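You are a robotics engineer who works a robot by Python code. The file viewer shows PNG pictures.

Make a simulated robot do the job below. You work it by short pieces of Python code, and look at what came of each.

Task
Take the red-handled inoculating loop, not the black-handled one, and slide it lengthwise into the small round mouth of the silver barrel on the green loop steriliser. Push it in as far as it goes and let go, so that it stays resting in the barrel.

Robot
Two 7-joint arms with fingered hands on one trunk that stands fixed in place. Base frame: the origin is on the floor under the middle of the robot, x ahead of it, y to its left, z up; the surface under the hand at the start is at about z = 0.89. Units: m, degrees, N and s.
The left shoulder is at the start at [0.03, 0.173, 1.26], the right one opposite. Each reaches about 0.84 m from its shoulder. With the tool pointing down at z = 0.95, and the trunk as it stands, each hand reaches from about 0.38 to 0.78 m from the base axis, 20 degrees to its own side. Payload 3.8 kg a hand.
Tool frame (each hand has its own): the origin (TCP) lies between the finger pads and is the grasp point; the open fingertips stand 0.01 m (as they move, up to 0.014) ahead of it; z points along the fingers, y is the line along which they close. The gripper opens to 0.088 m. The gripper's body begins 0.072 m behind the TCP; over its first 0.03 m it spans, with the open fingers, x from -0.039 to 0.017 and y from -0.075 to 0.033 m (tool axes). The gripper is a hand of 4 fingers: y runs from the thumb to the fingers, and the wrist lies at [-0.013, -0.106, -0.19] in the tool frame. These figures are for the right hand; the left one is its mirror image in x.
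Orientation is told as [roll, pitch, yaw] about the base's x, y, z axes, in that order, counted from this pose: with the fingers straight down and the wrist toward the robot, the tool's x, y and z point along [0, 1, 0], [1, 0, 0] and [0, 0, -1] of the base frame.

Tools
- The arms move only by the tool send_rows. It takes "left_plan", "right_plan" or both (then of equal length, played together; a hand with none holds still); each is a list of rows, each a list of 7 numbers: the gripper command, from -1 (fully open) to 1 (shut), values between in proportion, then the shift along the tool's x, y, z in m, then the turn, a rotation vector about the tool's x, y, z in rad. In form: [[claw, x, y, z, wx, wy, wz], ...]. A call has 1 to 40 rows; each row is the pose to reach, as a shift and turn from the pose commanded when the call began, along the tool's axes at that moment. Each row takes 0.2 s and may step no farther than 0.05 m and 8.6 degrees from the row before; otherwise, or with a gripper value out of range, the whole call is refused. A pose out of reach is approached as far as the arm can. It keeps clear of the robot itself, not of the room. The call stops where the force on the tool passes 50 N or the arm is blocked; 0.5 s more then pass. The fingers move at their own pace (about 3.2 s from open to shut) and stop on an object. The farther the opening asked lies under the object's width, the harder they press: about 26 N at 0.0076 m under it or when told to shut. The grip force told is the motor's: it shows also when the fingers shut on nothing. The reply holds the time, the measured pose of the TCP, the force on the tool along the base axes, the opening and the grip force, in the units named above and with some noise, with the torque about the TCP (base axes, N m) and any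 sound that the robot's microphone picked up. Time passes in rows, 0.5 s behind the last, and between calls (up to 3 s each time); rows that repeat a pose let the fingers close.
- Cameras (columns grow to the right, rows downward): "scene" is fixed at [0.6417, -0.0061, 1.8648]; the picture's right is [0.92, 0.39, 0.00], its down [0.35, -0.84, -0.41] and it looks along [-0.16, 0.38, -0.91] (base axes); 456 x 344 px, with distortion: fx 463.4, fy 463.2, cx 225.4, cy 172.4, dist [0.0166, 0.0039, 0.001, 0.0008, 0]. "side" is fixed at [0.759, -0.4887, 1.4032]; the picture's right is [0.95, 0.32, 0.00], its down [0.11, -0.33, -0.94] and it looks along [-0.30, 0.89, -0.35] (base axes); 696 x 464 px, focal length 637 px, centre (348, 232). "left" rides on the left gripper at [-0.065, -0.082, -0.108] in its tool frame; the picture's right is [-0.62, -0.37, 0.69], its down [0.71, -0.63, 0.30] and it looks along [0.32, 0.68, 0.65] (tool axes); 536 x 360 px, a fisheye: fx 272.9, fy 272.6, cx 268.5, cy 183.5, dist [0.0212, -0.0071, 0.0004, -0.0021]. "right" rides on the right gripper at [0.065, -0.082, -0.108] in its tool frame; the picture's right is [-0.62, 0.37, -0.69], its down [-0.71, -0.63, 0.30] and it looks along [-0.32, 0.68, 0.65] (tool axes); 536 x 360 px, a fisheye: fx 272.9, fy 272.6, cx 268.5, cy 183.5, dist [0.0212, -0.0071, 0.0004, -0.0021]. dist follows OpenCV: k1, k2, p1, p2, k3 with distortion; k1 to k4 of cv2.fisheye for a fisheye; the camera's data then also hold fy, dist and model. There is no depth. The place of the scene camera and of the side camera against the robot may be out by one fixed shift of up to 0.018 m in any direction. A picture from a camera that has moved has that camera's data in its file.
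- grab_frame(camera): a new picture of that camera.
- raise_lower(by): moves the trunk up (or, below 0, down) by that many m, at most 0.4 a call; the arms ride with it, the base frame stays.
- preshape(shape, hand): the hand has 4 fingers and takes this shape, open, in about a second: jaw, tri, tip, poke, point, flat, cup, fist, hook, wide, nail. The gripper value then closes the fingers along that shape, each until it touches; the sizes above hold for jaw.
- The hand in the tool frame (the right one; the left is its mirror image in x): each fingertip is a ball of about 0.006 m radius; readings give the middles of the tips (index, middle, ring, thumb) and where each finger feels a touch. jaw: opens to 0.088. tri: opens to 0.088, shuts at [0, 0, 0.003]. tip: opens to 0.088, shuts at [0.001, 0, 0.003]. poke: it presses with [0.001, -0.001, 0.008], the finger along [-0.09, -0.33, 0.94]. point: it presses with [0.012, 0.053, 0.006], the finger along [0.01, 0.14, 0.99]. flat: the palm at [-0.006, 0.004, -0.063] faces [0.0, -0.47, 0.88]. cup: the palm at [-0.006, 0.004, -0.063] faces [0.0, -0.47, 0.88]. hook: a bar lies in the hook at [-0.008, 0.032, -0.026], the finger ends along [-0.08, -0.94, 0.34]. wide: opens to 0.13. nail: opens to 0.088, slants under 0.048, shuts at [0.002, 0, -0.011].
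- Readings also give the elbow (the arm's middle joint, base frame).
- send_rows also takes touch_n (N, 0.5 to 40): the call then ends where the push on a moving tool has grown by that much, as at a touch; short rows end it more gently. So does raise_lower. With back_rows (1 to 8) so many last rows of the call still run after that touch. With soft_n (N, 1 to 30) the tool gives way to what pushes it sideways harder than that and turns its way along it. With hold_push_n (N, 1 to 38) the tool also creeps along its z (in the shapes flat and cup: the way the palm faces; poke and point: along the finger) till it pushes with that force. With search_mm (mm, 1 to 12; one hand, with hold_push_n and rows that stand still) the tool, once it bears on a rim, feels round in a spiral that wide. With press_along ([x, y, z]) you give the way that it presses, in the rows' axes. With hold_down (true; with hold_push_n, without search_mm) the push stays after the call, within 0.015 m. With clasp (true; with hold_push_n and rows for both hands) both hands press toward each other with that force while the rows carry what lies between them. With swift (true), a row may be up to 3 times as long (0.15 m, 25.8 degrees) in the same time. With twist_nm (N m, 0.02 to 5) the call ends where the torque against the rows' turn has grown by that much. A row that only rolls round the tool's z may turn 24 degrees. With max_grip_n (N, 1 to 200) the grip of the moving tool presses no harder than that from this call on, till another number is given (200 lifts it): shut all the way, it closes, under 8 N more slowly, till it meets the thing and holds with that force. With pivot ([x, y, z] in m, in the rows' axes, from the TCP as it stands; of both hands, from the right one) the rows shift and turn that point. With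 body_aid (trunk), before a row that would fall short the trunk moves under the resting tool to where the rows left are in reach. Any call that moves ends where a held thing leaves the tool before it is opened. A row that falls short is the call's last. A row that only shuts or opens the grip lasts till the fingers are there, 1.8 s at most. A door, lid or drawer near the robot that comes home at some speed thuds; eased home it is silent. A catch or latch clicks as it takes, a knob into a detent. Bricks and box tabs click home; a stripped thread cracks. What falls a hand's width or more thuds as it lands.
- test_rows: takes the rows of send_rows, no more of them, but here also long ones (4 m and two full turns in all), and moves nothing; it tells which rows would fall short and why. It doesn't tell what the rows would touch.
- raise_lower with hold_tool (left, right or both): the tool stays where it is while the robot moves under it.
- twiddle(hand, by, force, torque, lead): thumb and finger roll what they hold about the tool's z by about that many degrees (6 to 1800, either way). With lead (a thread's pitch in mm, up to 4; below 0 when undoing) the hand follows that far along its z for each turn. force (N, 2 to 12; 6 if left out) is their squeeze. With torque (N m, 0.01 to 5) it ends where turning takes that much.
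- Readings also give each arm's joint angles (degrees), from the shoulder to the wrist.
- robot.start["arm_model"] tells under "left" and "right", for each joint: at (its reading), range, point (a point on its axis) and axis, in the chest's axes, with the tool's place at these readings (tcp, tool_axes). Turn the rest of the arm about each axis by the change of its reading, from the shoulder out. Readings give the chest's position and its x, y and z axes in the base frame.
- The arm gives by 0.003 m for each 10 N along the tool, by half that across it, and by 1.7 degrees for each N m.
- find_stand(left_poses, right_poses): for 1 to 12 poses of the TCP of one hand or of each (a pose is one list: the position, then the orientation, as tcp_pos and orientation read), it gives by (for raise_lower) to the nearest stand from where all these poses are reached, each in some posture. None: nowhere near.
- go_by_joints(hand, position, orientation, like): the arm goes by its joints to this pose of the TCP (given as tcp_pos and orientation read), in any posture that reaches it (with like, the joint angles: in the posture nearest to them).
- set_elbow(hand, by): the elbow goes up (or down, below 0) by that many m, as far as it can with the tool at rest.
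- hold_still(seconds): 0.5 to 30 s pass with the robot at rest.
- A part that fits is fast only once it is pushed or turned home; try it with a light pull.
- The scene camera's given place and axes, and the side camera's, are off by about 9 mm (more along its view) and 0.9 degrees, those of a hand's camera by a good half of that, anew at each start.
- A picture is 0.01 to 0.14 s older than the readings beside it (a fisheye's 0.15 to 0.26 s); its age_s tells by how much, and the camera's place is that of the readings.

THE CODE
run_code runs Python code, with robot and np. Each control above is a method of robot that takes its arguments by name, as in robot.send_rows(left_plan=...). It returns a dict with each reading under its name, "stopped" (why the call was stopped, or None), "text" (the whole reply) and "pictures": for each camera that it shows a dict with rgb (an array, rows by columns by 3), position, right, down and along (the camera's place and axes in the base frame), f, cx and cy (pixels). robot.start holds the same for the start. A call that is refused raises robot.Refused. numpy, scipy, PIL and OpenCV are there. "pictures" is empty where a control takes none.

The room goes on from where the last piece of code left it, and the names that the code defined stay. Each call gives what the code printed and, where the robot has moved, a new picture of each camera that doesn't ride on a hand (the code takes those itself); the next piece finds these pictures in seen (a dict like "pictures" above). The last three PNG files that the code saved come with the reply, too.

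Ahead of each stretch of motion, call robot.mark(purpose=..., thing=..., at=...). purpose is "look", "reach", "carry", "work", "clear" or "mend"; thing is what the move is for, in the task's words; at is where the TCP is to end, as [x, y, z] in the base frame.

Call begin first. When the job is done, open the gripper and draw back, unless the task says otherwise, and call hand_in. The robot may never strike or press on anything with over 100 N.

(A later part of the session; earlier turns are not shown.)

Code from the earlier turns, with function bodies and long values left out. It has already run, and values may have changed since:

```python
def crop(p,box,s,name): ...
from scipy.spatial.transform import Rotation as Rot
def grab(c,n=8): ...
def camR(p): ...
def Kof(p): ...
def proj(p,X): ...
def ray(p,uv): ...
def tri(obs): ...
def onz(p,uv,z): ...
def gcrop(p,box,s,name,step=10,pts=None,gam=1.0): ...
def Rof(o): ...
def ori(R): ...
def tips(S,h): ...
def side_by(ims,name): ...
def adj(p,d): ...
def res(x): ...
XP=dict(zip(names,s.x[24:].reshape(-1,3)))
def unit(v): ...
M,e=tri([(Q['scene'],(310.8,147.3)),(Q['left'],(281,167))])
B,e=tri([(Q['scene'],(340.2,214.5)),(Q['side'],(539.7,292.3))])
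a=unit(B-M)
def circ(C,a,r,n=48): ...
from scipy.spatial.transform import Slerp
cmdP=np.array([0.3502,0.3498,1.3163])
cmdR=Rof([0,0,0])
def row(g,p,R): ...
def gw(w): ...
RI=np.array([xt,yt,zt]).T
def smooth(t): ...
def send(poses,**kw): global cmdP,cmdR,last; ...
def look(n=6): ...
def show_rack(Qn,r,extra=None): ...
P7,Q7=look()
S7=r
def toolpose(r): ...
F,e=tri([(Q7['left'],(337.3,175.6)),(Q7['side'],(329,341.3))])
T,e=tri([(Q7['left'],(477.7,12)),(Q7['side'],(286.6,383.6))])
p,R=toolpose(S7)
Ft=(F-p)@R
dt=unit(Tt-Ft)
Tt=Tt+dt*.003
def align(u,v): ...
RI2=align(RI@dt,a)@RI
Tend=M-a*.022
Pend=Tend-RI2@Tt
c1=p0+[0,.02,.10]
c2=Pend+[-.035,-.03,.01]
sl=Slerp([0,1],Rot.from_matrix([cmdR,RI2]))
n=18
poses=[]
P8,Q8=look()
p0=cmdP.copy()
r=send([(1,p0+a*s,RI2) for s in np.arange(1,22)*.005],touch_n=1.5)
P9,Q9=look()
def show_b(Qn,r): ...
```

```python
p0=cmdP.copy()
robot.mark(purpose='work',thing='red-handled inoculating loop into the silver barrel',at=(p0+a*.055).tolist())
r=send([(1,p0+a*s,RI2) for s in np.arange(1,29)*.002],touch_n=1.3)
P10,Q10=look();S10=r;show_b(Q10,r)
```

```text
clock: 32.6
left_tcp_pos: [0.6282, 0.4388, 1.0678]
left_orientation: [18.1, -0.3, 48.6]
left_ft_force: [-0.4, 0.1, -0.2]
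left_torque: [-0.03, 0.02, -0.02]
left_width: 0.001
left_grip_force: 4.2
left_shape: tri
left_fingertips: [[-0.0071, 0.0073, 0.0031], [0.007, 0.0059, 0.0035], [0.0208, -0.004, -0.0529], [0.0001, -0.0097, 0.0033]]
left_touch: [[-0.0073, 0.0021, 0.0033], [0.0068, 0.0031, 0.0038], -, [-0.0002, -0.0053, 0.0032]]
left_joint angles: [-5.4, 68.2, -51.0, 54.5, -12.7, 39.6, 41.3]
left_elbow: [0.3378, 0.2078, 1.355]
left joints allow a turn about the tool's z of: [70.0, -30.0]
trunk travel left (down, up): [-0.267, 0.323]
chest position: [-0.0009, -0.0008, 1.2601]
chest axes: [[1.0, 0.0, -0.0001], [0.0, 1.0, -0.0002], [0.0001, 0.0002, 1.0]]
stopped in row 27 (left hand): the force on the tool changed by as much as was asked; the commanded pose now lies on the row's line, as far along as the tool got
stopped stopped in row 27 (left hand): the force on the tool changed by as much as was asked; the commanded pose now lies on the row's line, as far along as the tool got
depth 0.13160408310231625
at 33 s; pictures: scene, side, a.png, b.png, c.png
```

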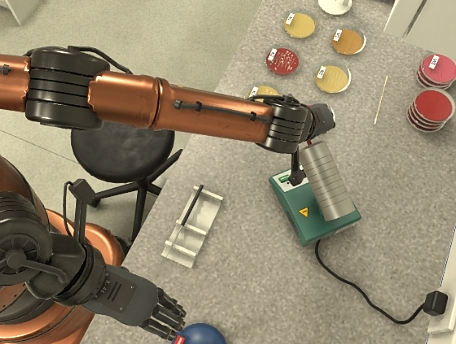

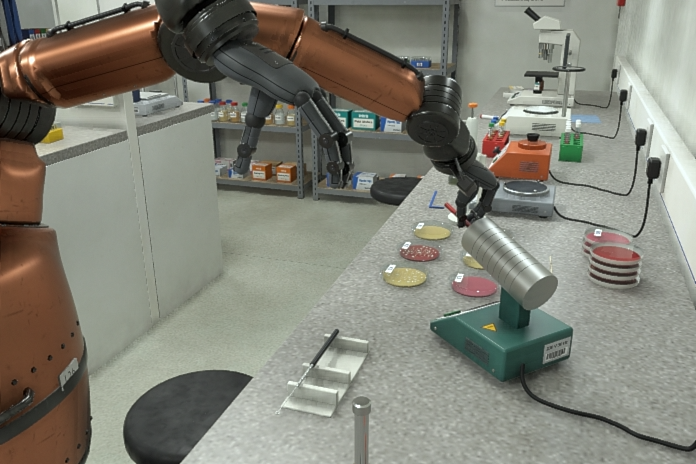

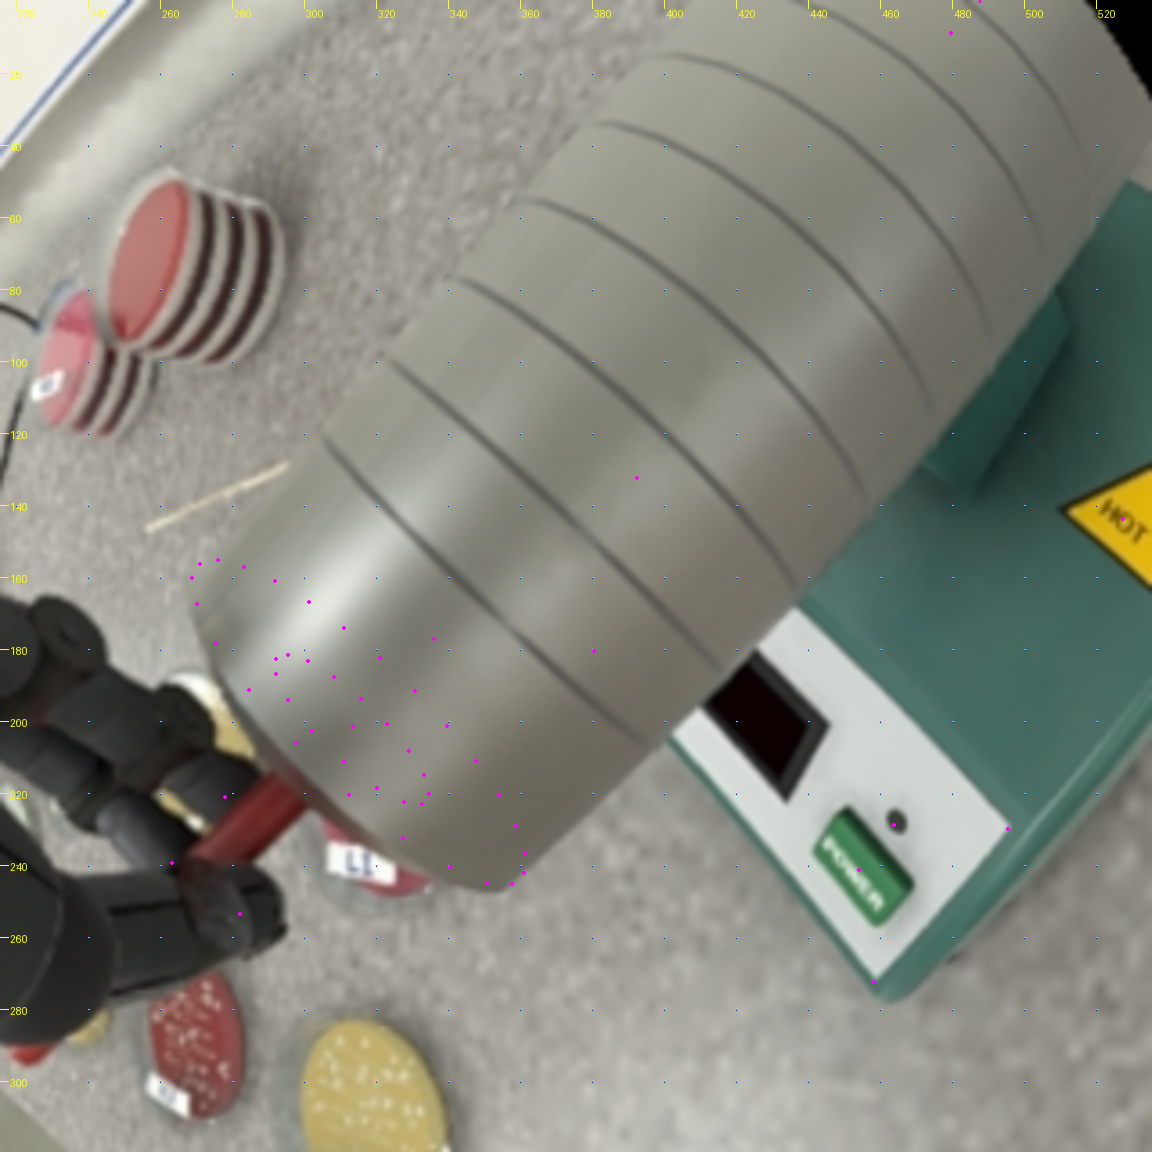

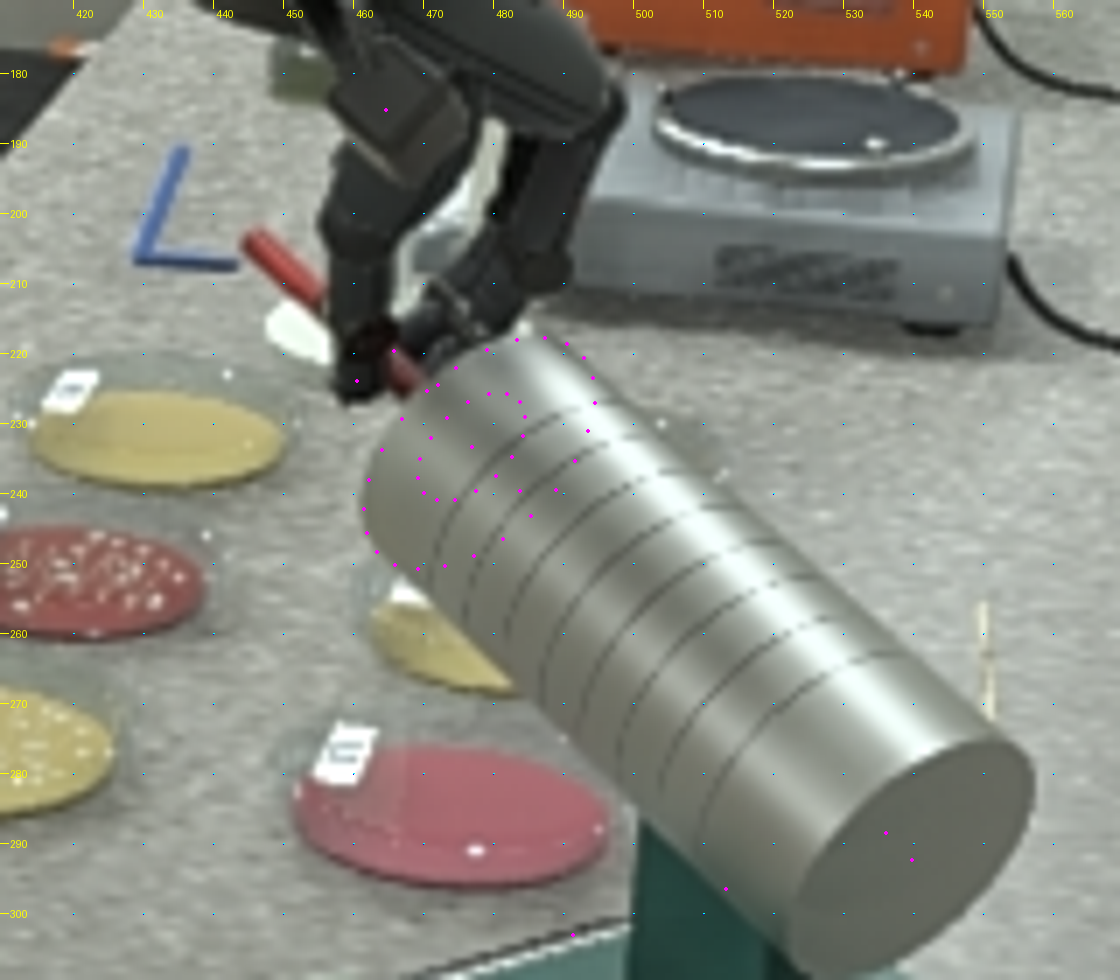

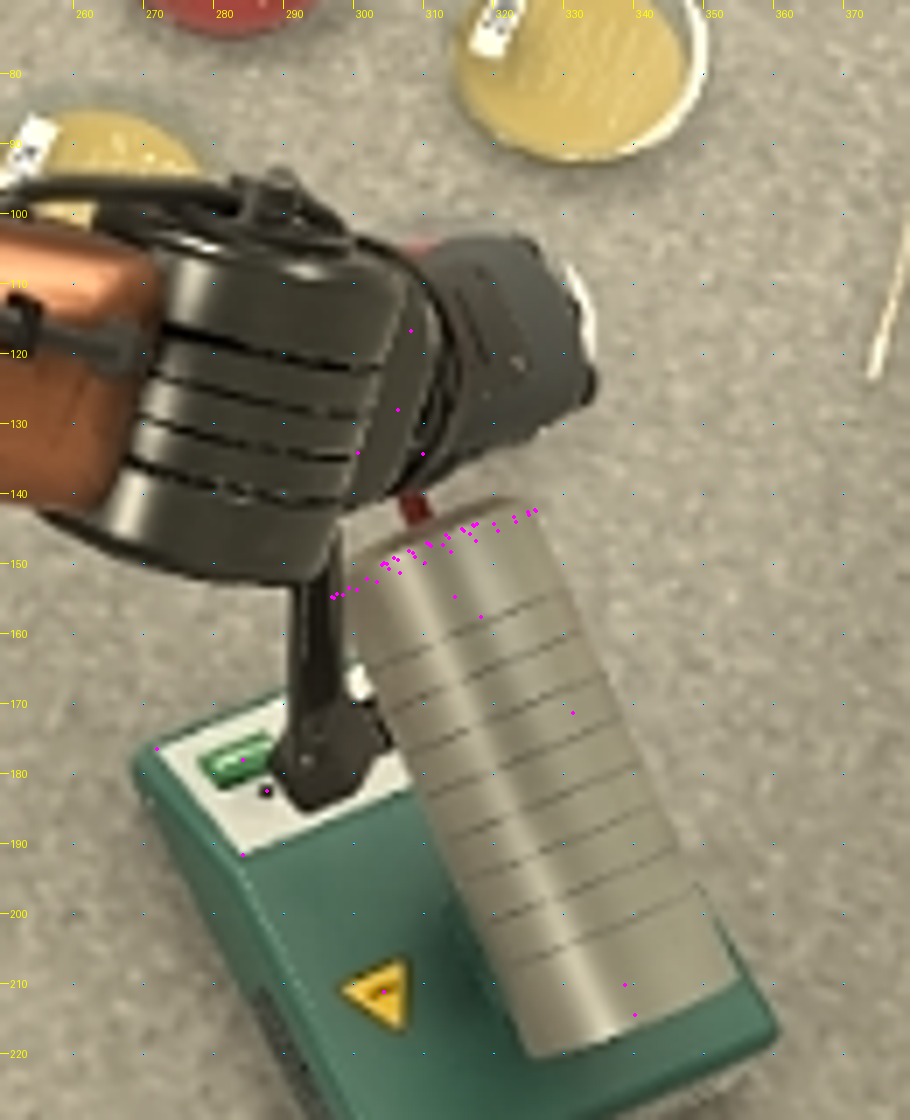

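```python
p,R=toolpose(S10)
cmdP=p0+a*((p-p0)@a);cmdR=RI2
v=p+R@Ft-M;print('offset',v@RI, 'cmd-meas',cmdP-p)
tip0=cmdP+cmdR@Tt;poses=[];n=7
for i in range(1,n+1):
    t=i/n;RR=Rot.from_rotvec(-RI[:,1]*np.radians(3.8)*t).as_matrix()@RI2
    poses.append((1,tip0+a*.002*t-RR@Tt,RR))
print((poses[-1][1]-cmdP)@RI,ori(poses[-1][2]))
assert ((poses[-1][1]-cmdP)@RI)[2]>0.008
robot.mark(purpose='work',thing='red-handled inoculating loop into the silver barrel',at=poses[-1][1].tolist())
r=send(poses,touch_n=1.3)
P11,Q11=look();S11=r;show_b(Q11,r)
p,R=toolpose(r);print('offset',(p+R@(Ft-dt*.018)-M)@RI)
```

```text
offset [-0.01611563  0.00076163  0.00040583] cmd-meas [-0.00037057 -0.00059942  0.00041465]
[-2.25256312e-03 -3.03419857e-17  1.07740618e-02] [14.33755538 -0.16601195 48.55506723]
clock: 34.3
left_tcp_pos: [0.6263, 0.4396, 1.061]
left_orientation: [16.1, -0.2, 48.6]
left_ft_force: [-0.8, 0.7, 0.5]
left_torque: [-0.02, 0.0, -0.05]
left_width: 0.001
left_grip_force: 3.7
left_shape: tri
left_fingertips: [[-0.0071, 0.0073, 0.0031], [0.007, 0.0059, 0.0035], [0.0208, -0.004, -0.0529], [0.0001, -0.0097, 0.0033]]
left_touch: [[-0.0067, 0.0034, 0.0025], [0.0074, 0.0031, 0.0045], -, [0.0005, -0.0052, 0.0027]]
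left_joint angles: [-5.1, 67.4, -50.2, 56.7, -12.1, 36.9, 41.5]
left_elbow: [0.338, 0.2088, 1.3552]
left joints allow a turn about the tool's z of: [70.0, -30.0]
trunk travel left (down, up): [-0.267, 0.323]
chest position: [-0.0009, -0.0008, 1.2601]
chest axes: [[1.0, 0.0, -0.0001], [0.0, 1.0, -0.0002], [0.0001, 0.0002, 1.0]]
stopped in row 6 (left hand): the force on the tool changed by as much as was asked; the commanded pose now lies on the row's line, as far along as the tool got
stopped stopped in row 6 (left hand): the force on the tool changed by as much as was asked; the commanded pose now lies on the row's line, as far along as the tool got
depth 0.13168932469116088
offset [1.71483376e-03 3.85762350e-05 6.47239433e-03]
at 34 s; pictures: scene, side, a.png, b.png, c.png
```

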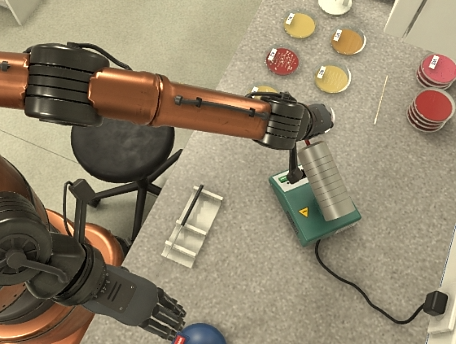

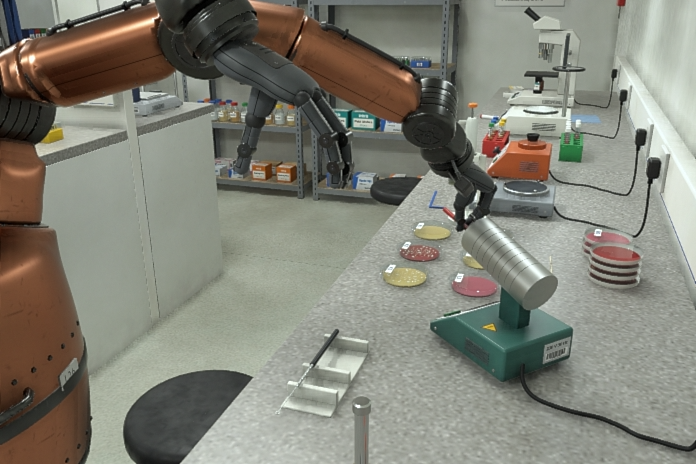

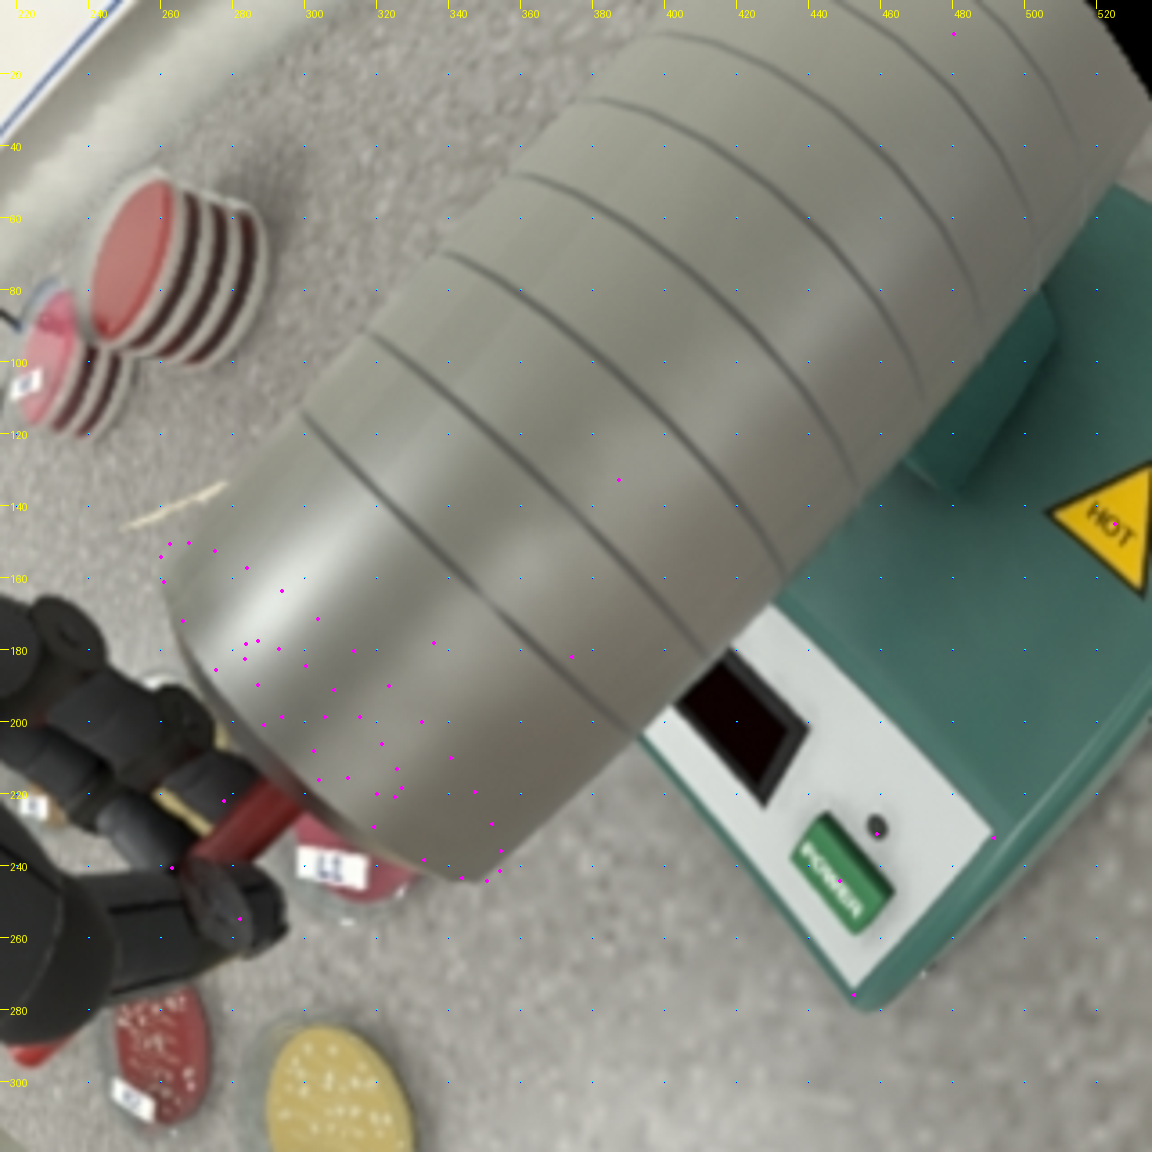

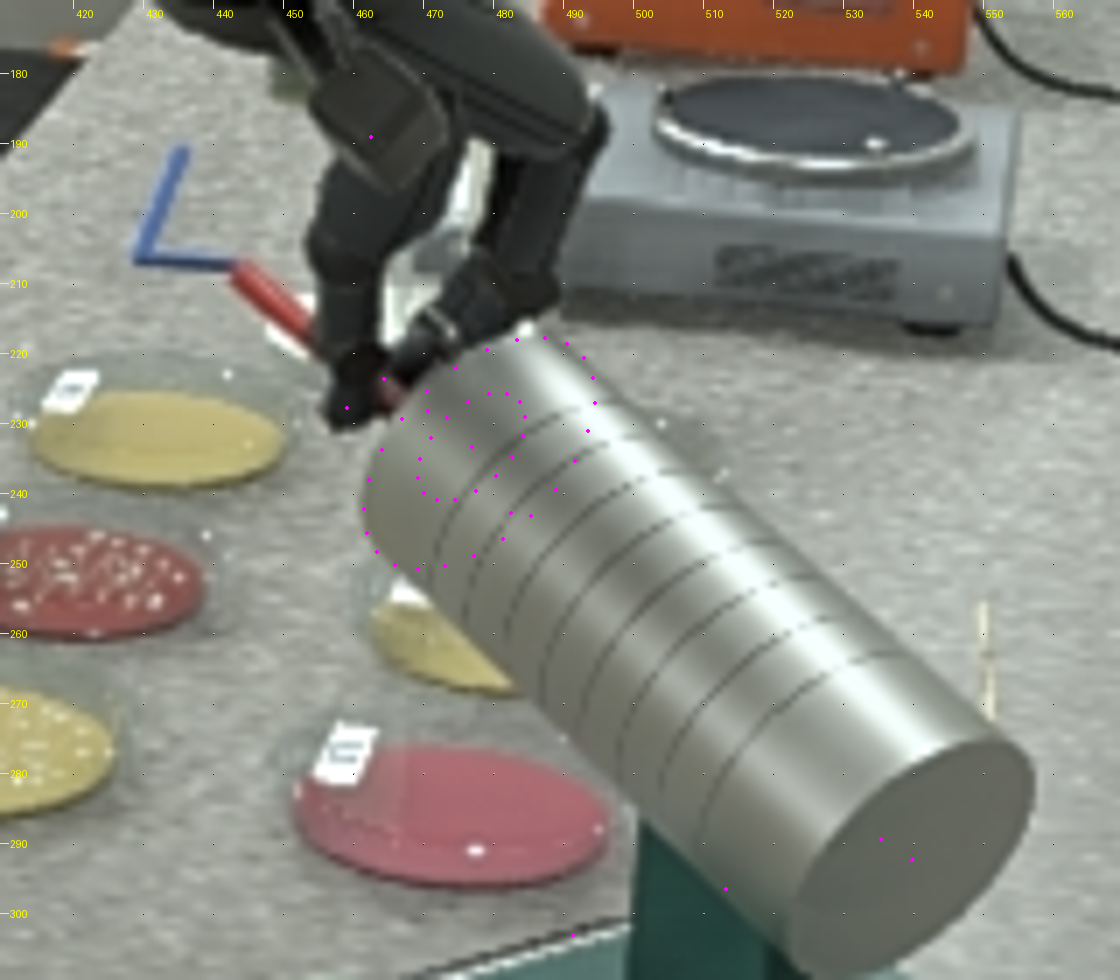

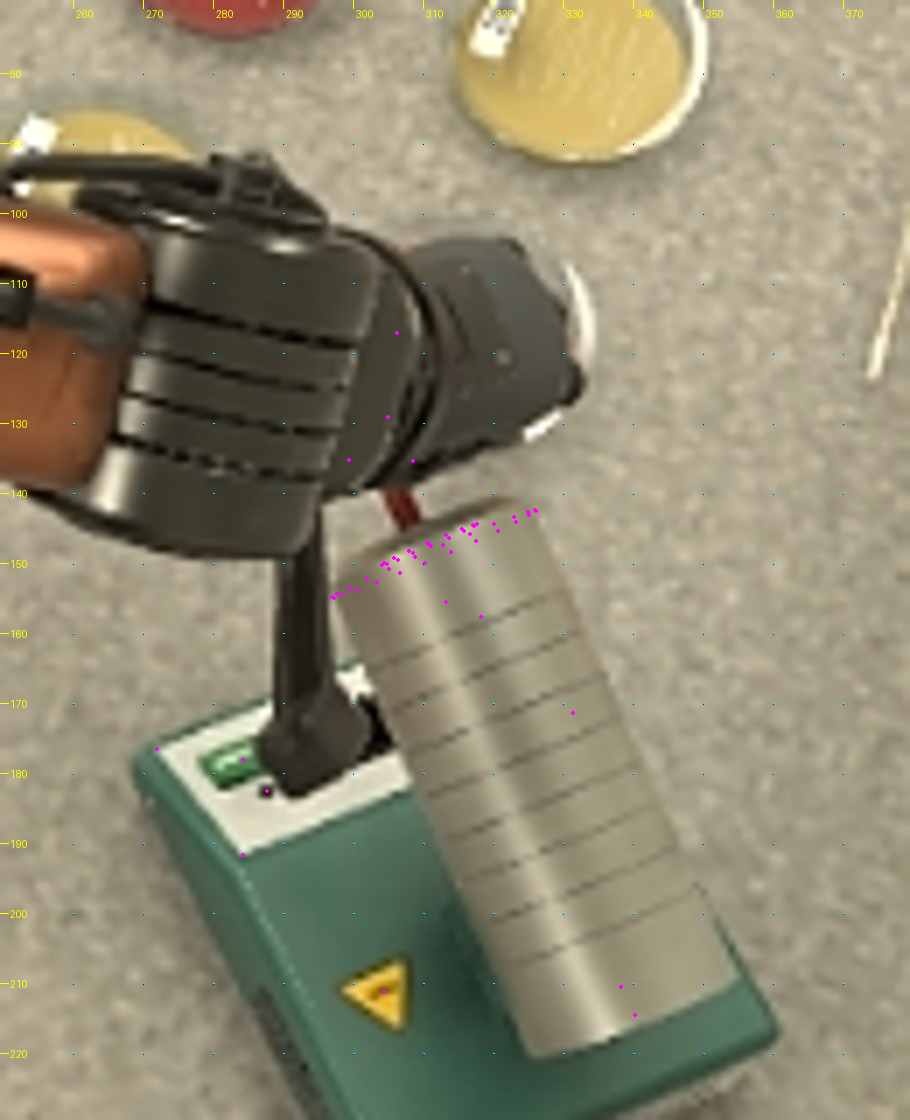

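```python
p0=cmdP.copy();Rc=cmdR.copy();pe=np.array([0.545,0.475,1.19])
robot.mark(purpose='clear',thing='red-handled inoculating loop',at=pe.tolist())
poses=[(gw(.032),p0,Rc)]
c1=p0+Rc@np.array([.012,0,-.075]);n=10
for i in range(1,n+1):
    t=smooth(i/n);poses.append((gw(min(.088,.032+.0056*i)),(1-t)**2*p0+2*t*(1-t)*c1+t*t*pe,Rc))
r=send(poses)
P12,Q12=look();S12=r
ex=np.vstack([M,XP['led'],XP['sw'],XP['p1'],XP['p2'],XP['tri'],B,XP['blkR'],XP['blkF'],XP['rk1'],XP['rk2']])
gcrop(Q12['left'],(256,0,536,240),4.5,'a.png',step=20,pts=proj(Q12['left'],ex))
gcrop(Q12['side'],(410,170,570,310),7,'b.png',pts=proj(Q12['side'],ex))
gcrop(Q12['scene'],(150,80,380,280),5.5,'c.png',pts=proj(Q12['scene'],ex))
```

```text
clock: 37.9
left_tcp_pos: [0.5456, 0.4745, 1.1896]
left_orientation: [15.4, -0.3, 48.5]
left_ft_force: [-0.2, -0.8, -0.5]
left_torque: [0.0, 0.0, -0.01]
left_width: 0.0823
left_grip_force: 0.1
left_shape: tri
left_fingertips: [[-0.0079, 0.0485, 0.0029], [0.0072, 0.0491, 0.0026], [0.021, -0.0064, -0.0471], [-0.0003, -0.0505, 0.0006]]
left_joint angles: [-15.4, 44.0, -56.0, 78.5, -17.7, 34.3, 33.7]
left_elbow: [0.2654, 0.2154, 1.4803]
left joints allow a turn about the tool's z of: [90.0, -70.0]
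trunk travel left (down, up): [-0.267, 0.323]
chest position: [-0.0006, -0.001, 1.2601]
chest axes: [[1.0, 0.0, -0.0004], [0.0, 1.0, 0.0], [0.0004, 0.0, 1.0]]
stopped None
at 38 s; pictures: scene, side, a.png, b.png, c.png
```

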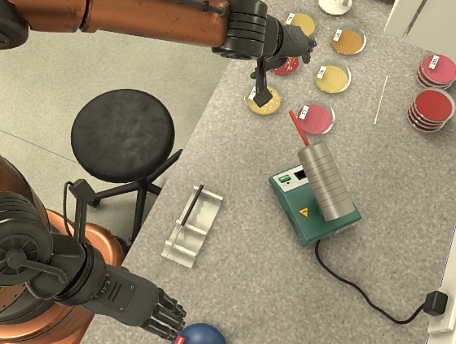

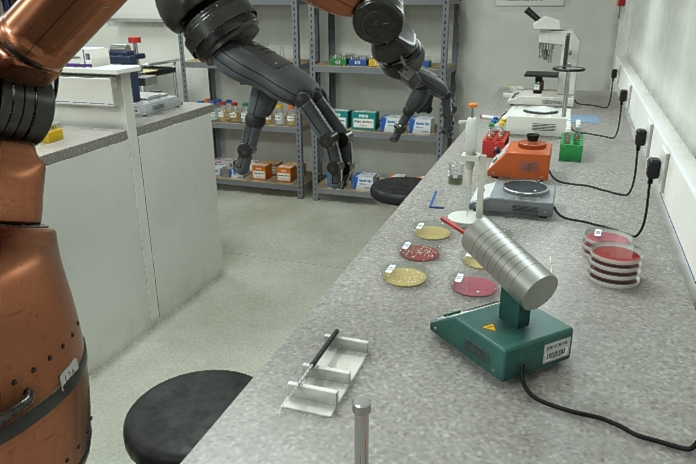

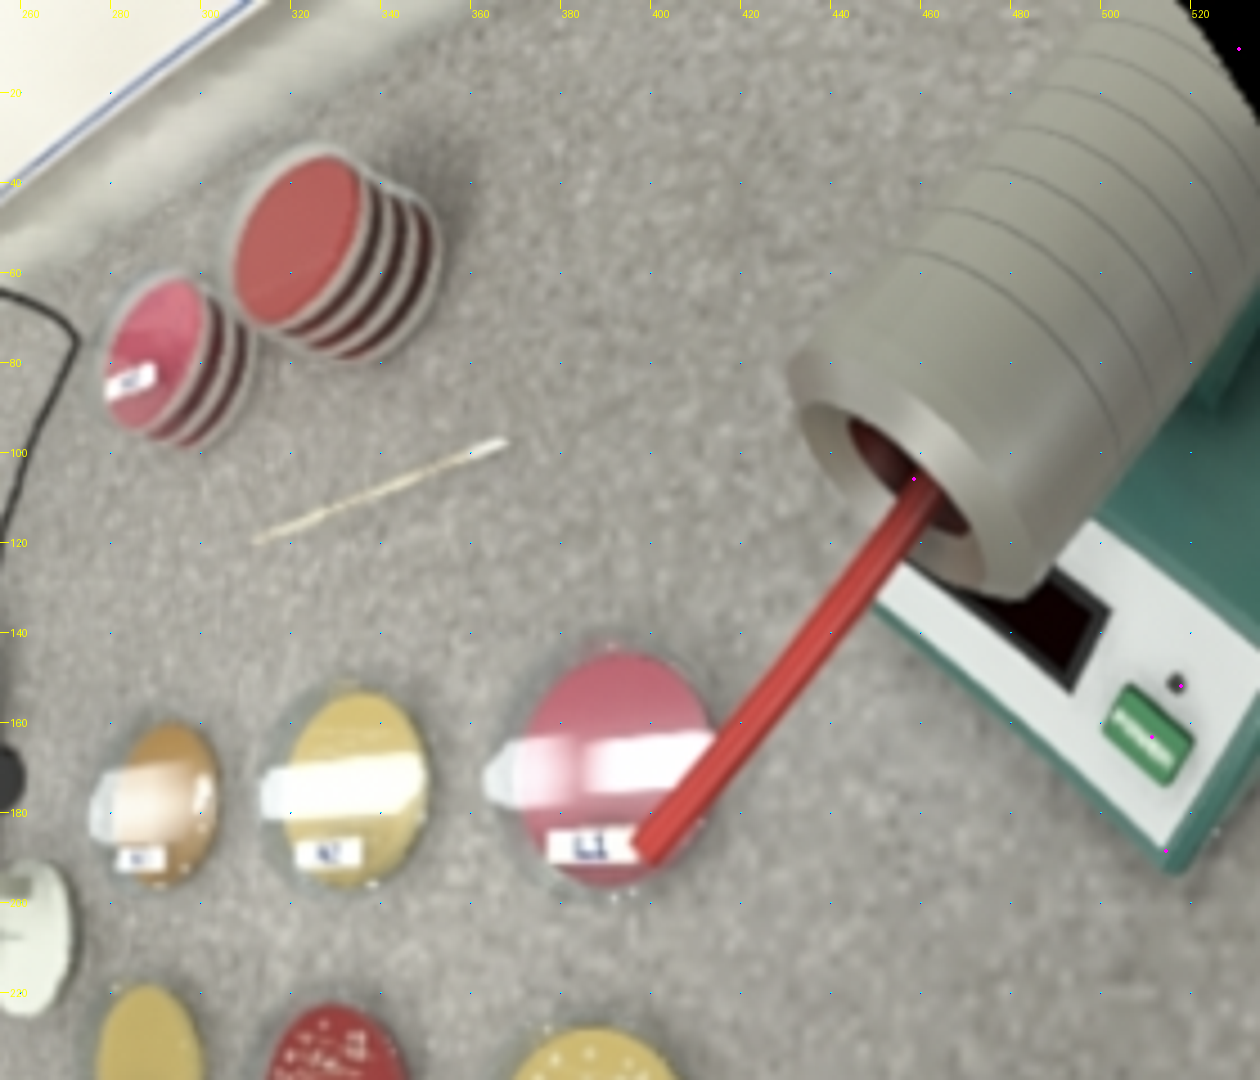

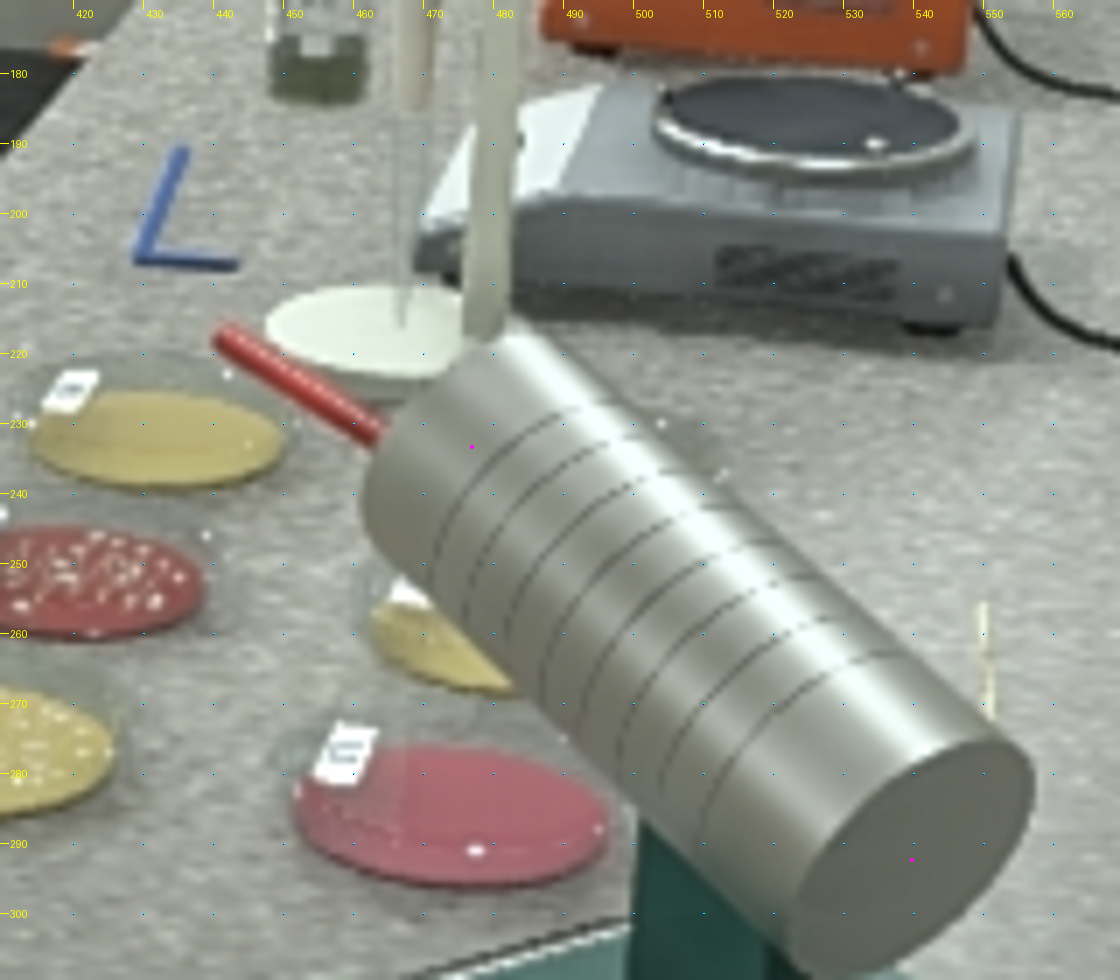

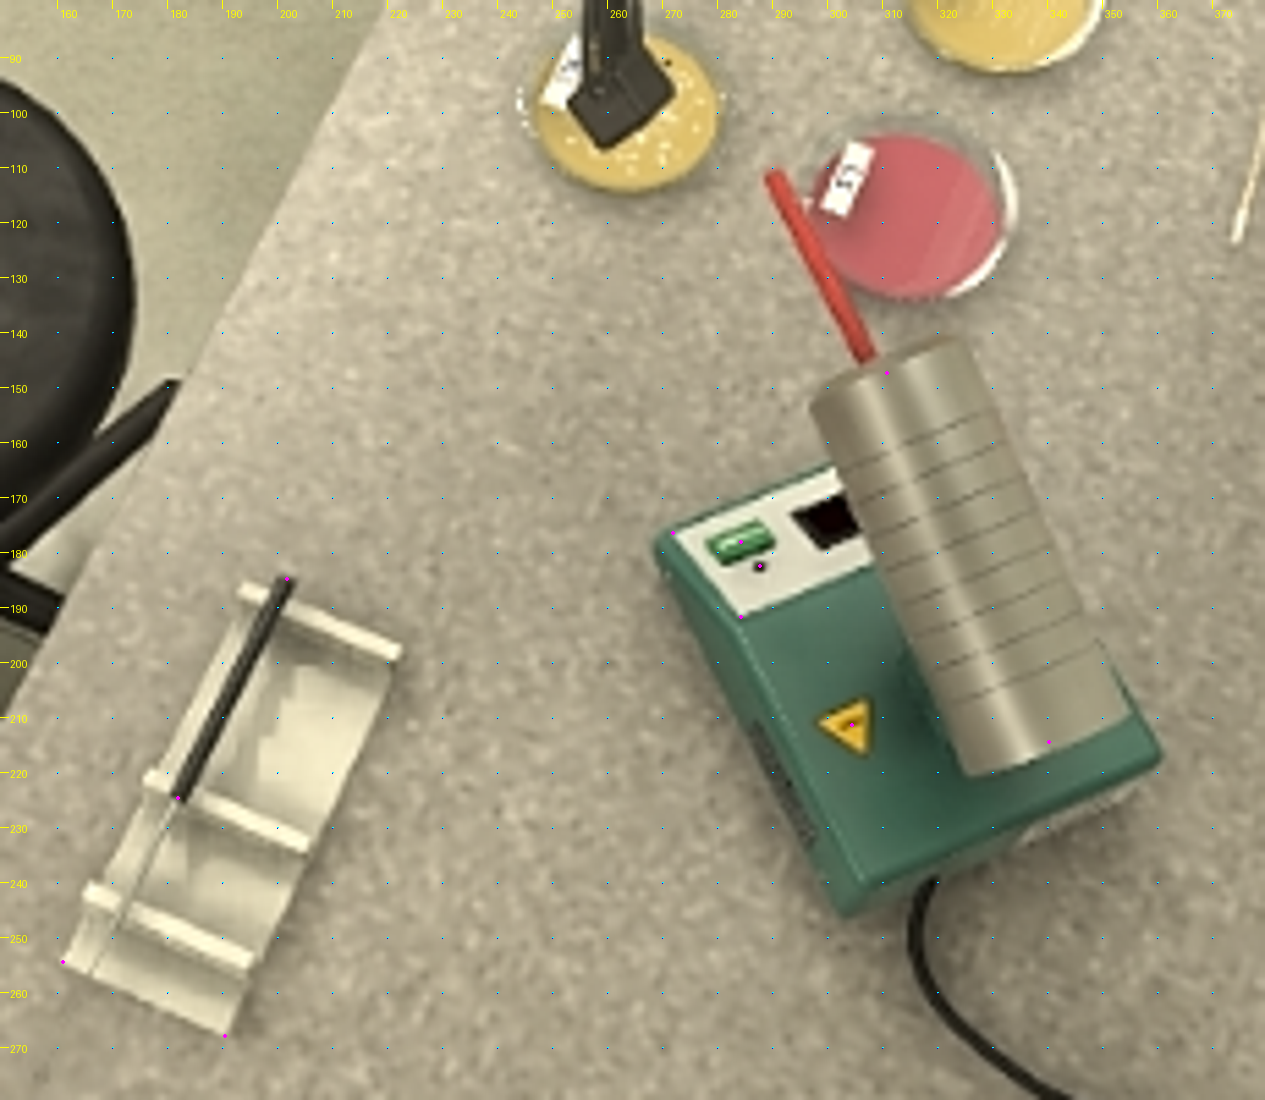

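```python
Rr,e=tri([(Q12['left'],(398.3,189.7)),(Q12['side'],(441.3,217.3)),(Q12['scene'],(289.8,110.8))]);print(Rr,e,(Rr-M)@RI)
lip=M+RI[:,2]*.010;d=unit(lip-Rr);tip=Rr+d*.2155;print('tip',(tip-M)@RI,'slope',np.degrees(np.arcsin(d[2])))
P13,_=look()
def redc(p,box):
    im=p['rgb'][box[1]:box[3],box[0]:box[2]].astype(int);m=(im[...,0]-im[...,1]>60);y,x=np.nonzero(m);return x.mean().round(2),y.mean().round(2),m.sum()
print(redc(P12['side'],(435,210,468,238)),redc(P13['side'],(435,210,468,238)))
```

```text
[0.58319609 0.47792217 1.05624464] [array([0.3, 0.7]), array([ 0.1, -0.1]), array([0.3, 0. ])] [0.0845268  0.00110396 0.02738165]
tip [-0.12653924 -0.00165267 -0.01602088] slope -5.429356308530976
(np.float64(16.49), np.float64(14.05), np.int64(73)) (np.float64(16.56), np.float64(14.07), np.int64(72))
at 38 s; pictures: none, as the robot has not moved
```

Request:
hand_in()

```text
Handed in.
```

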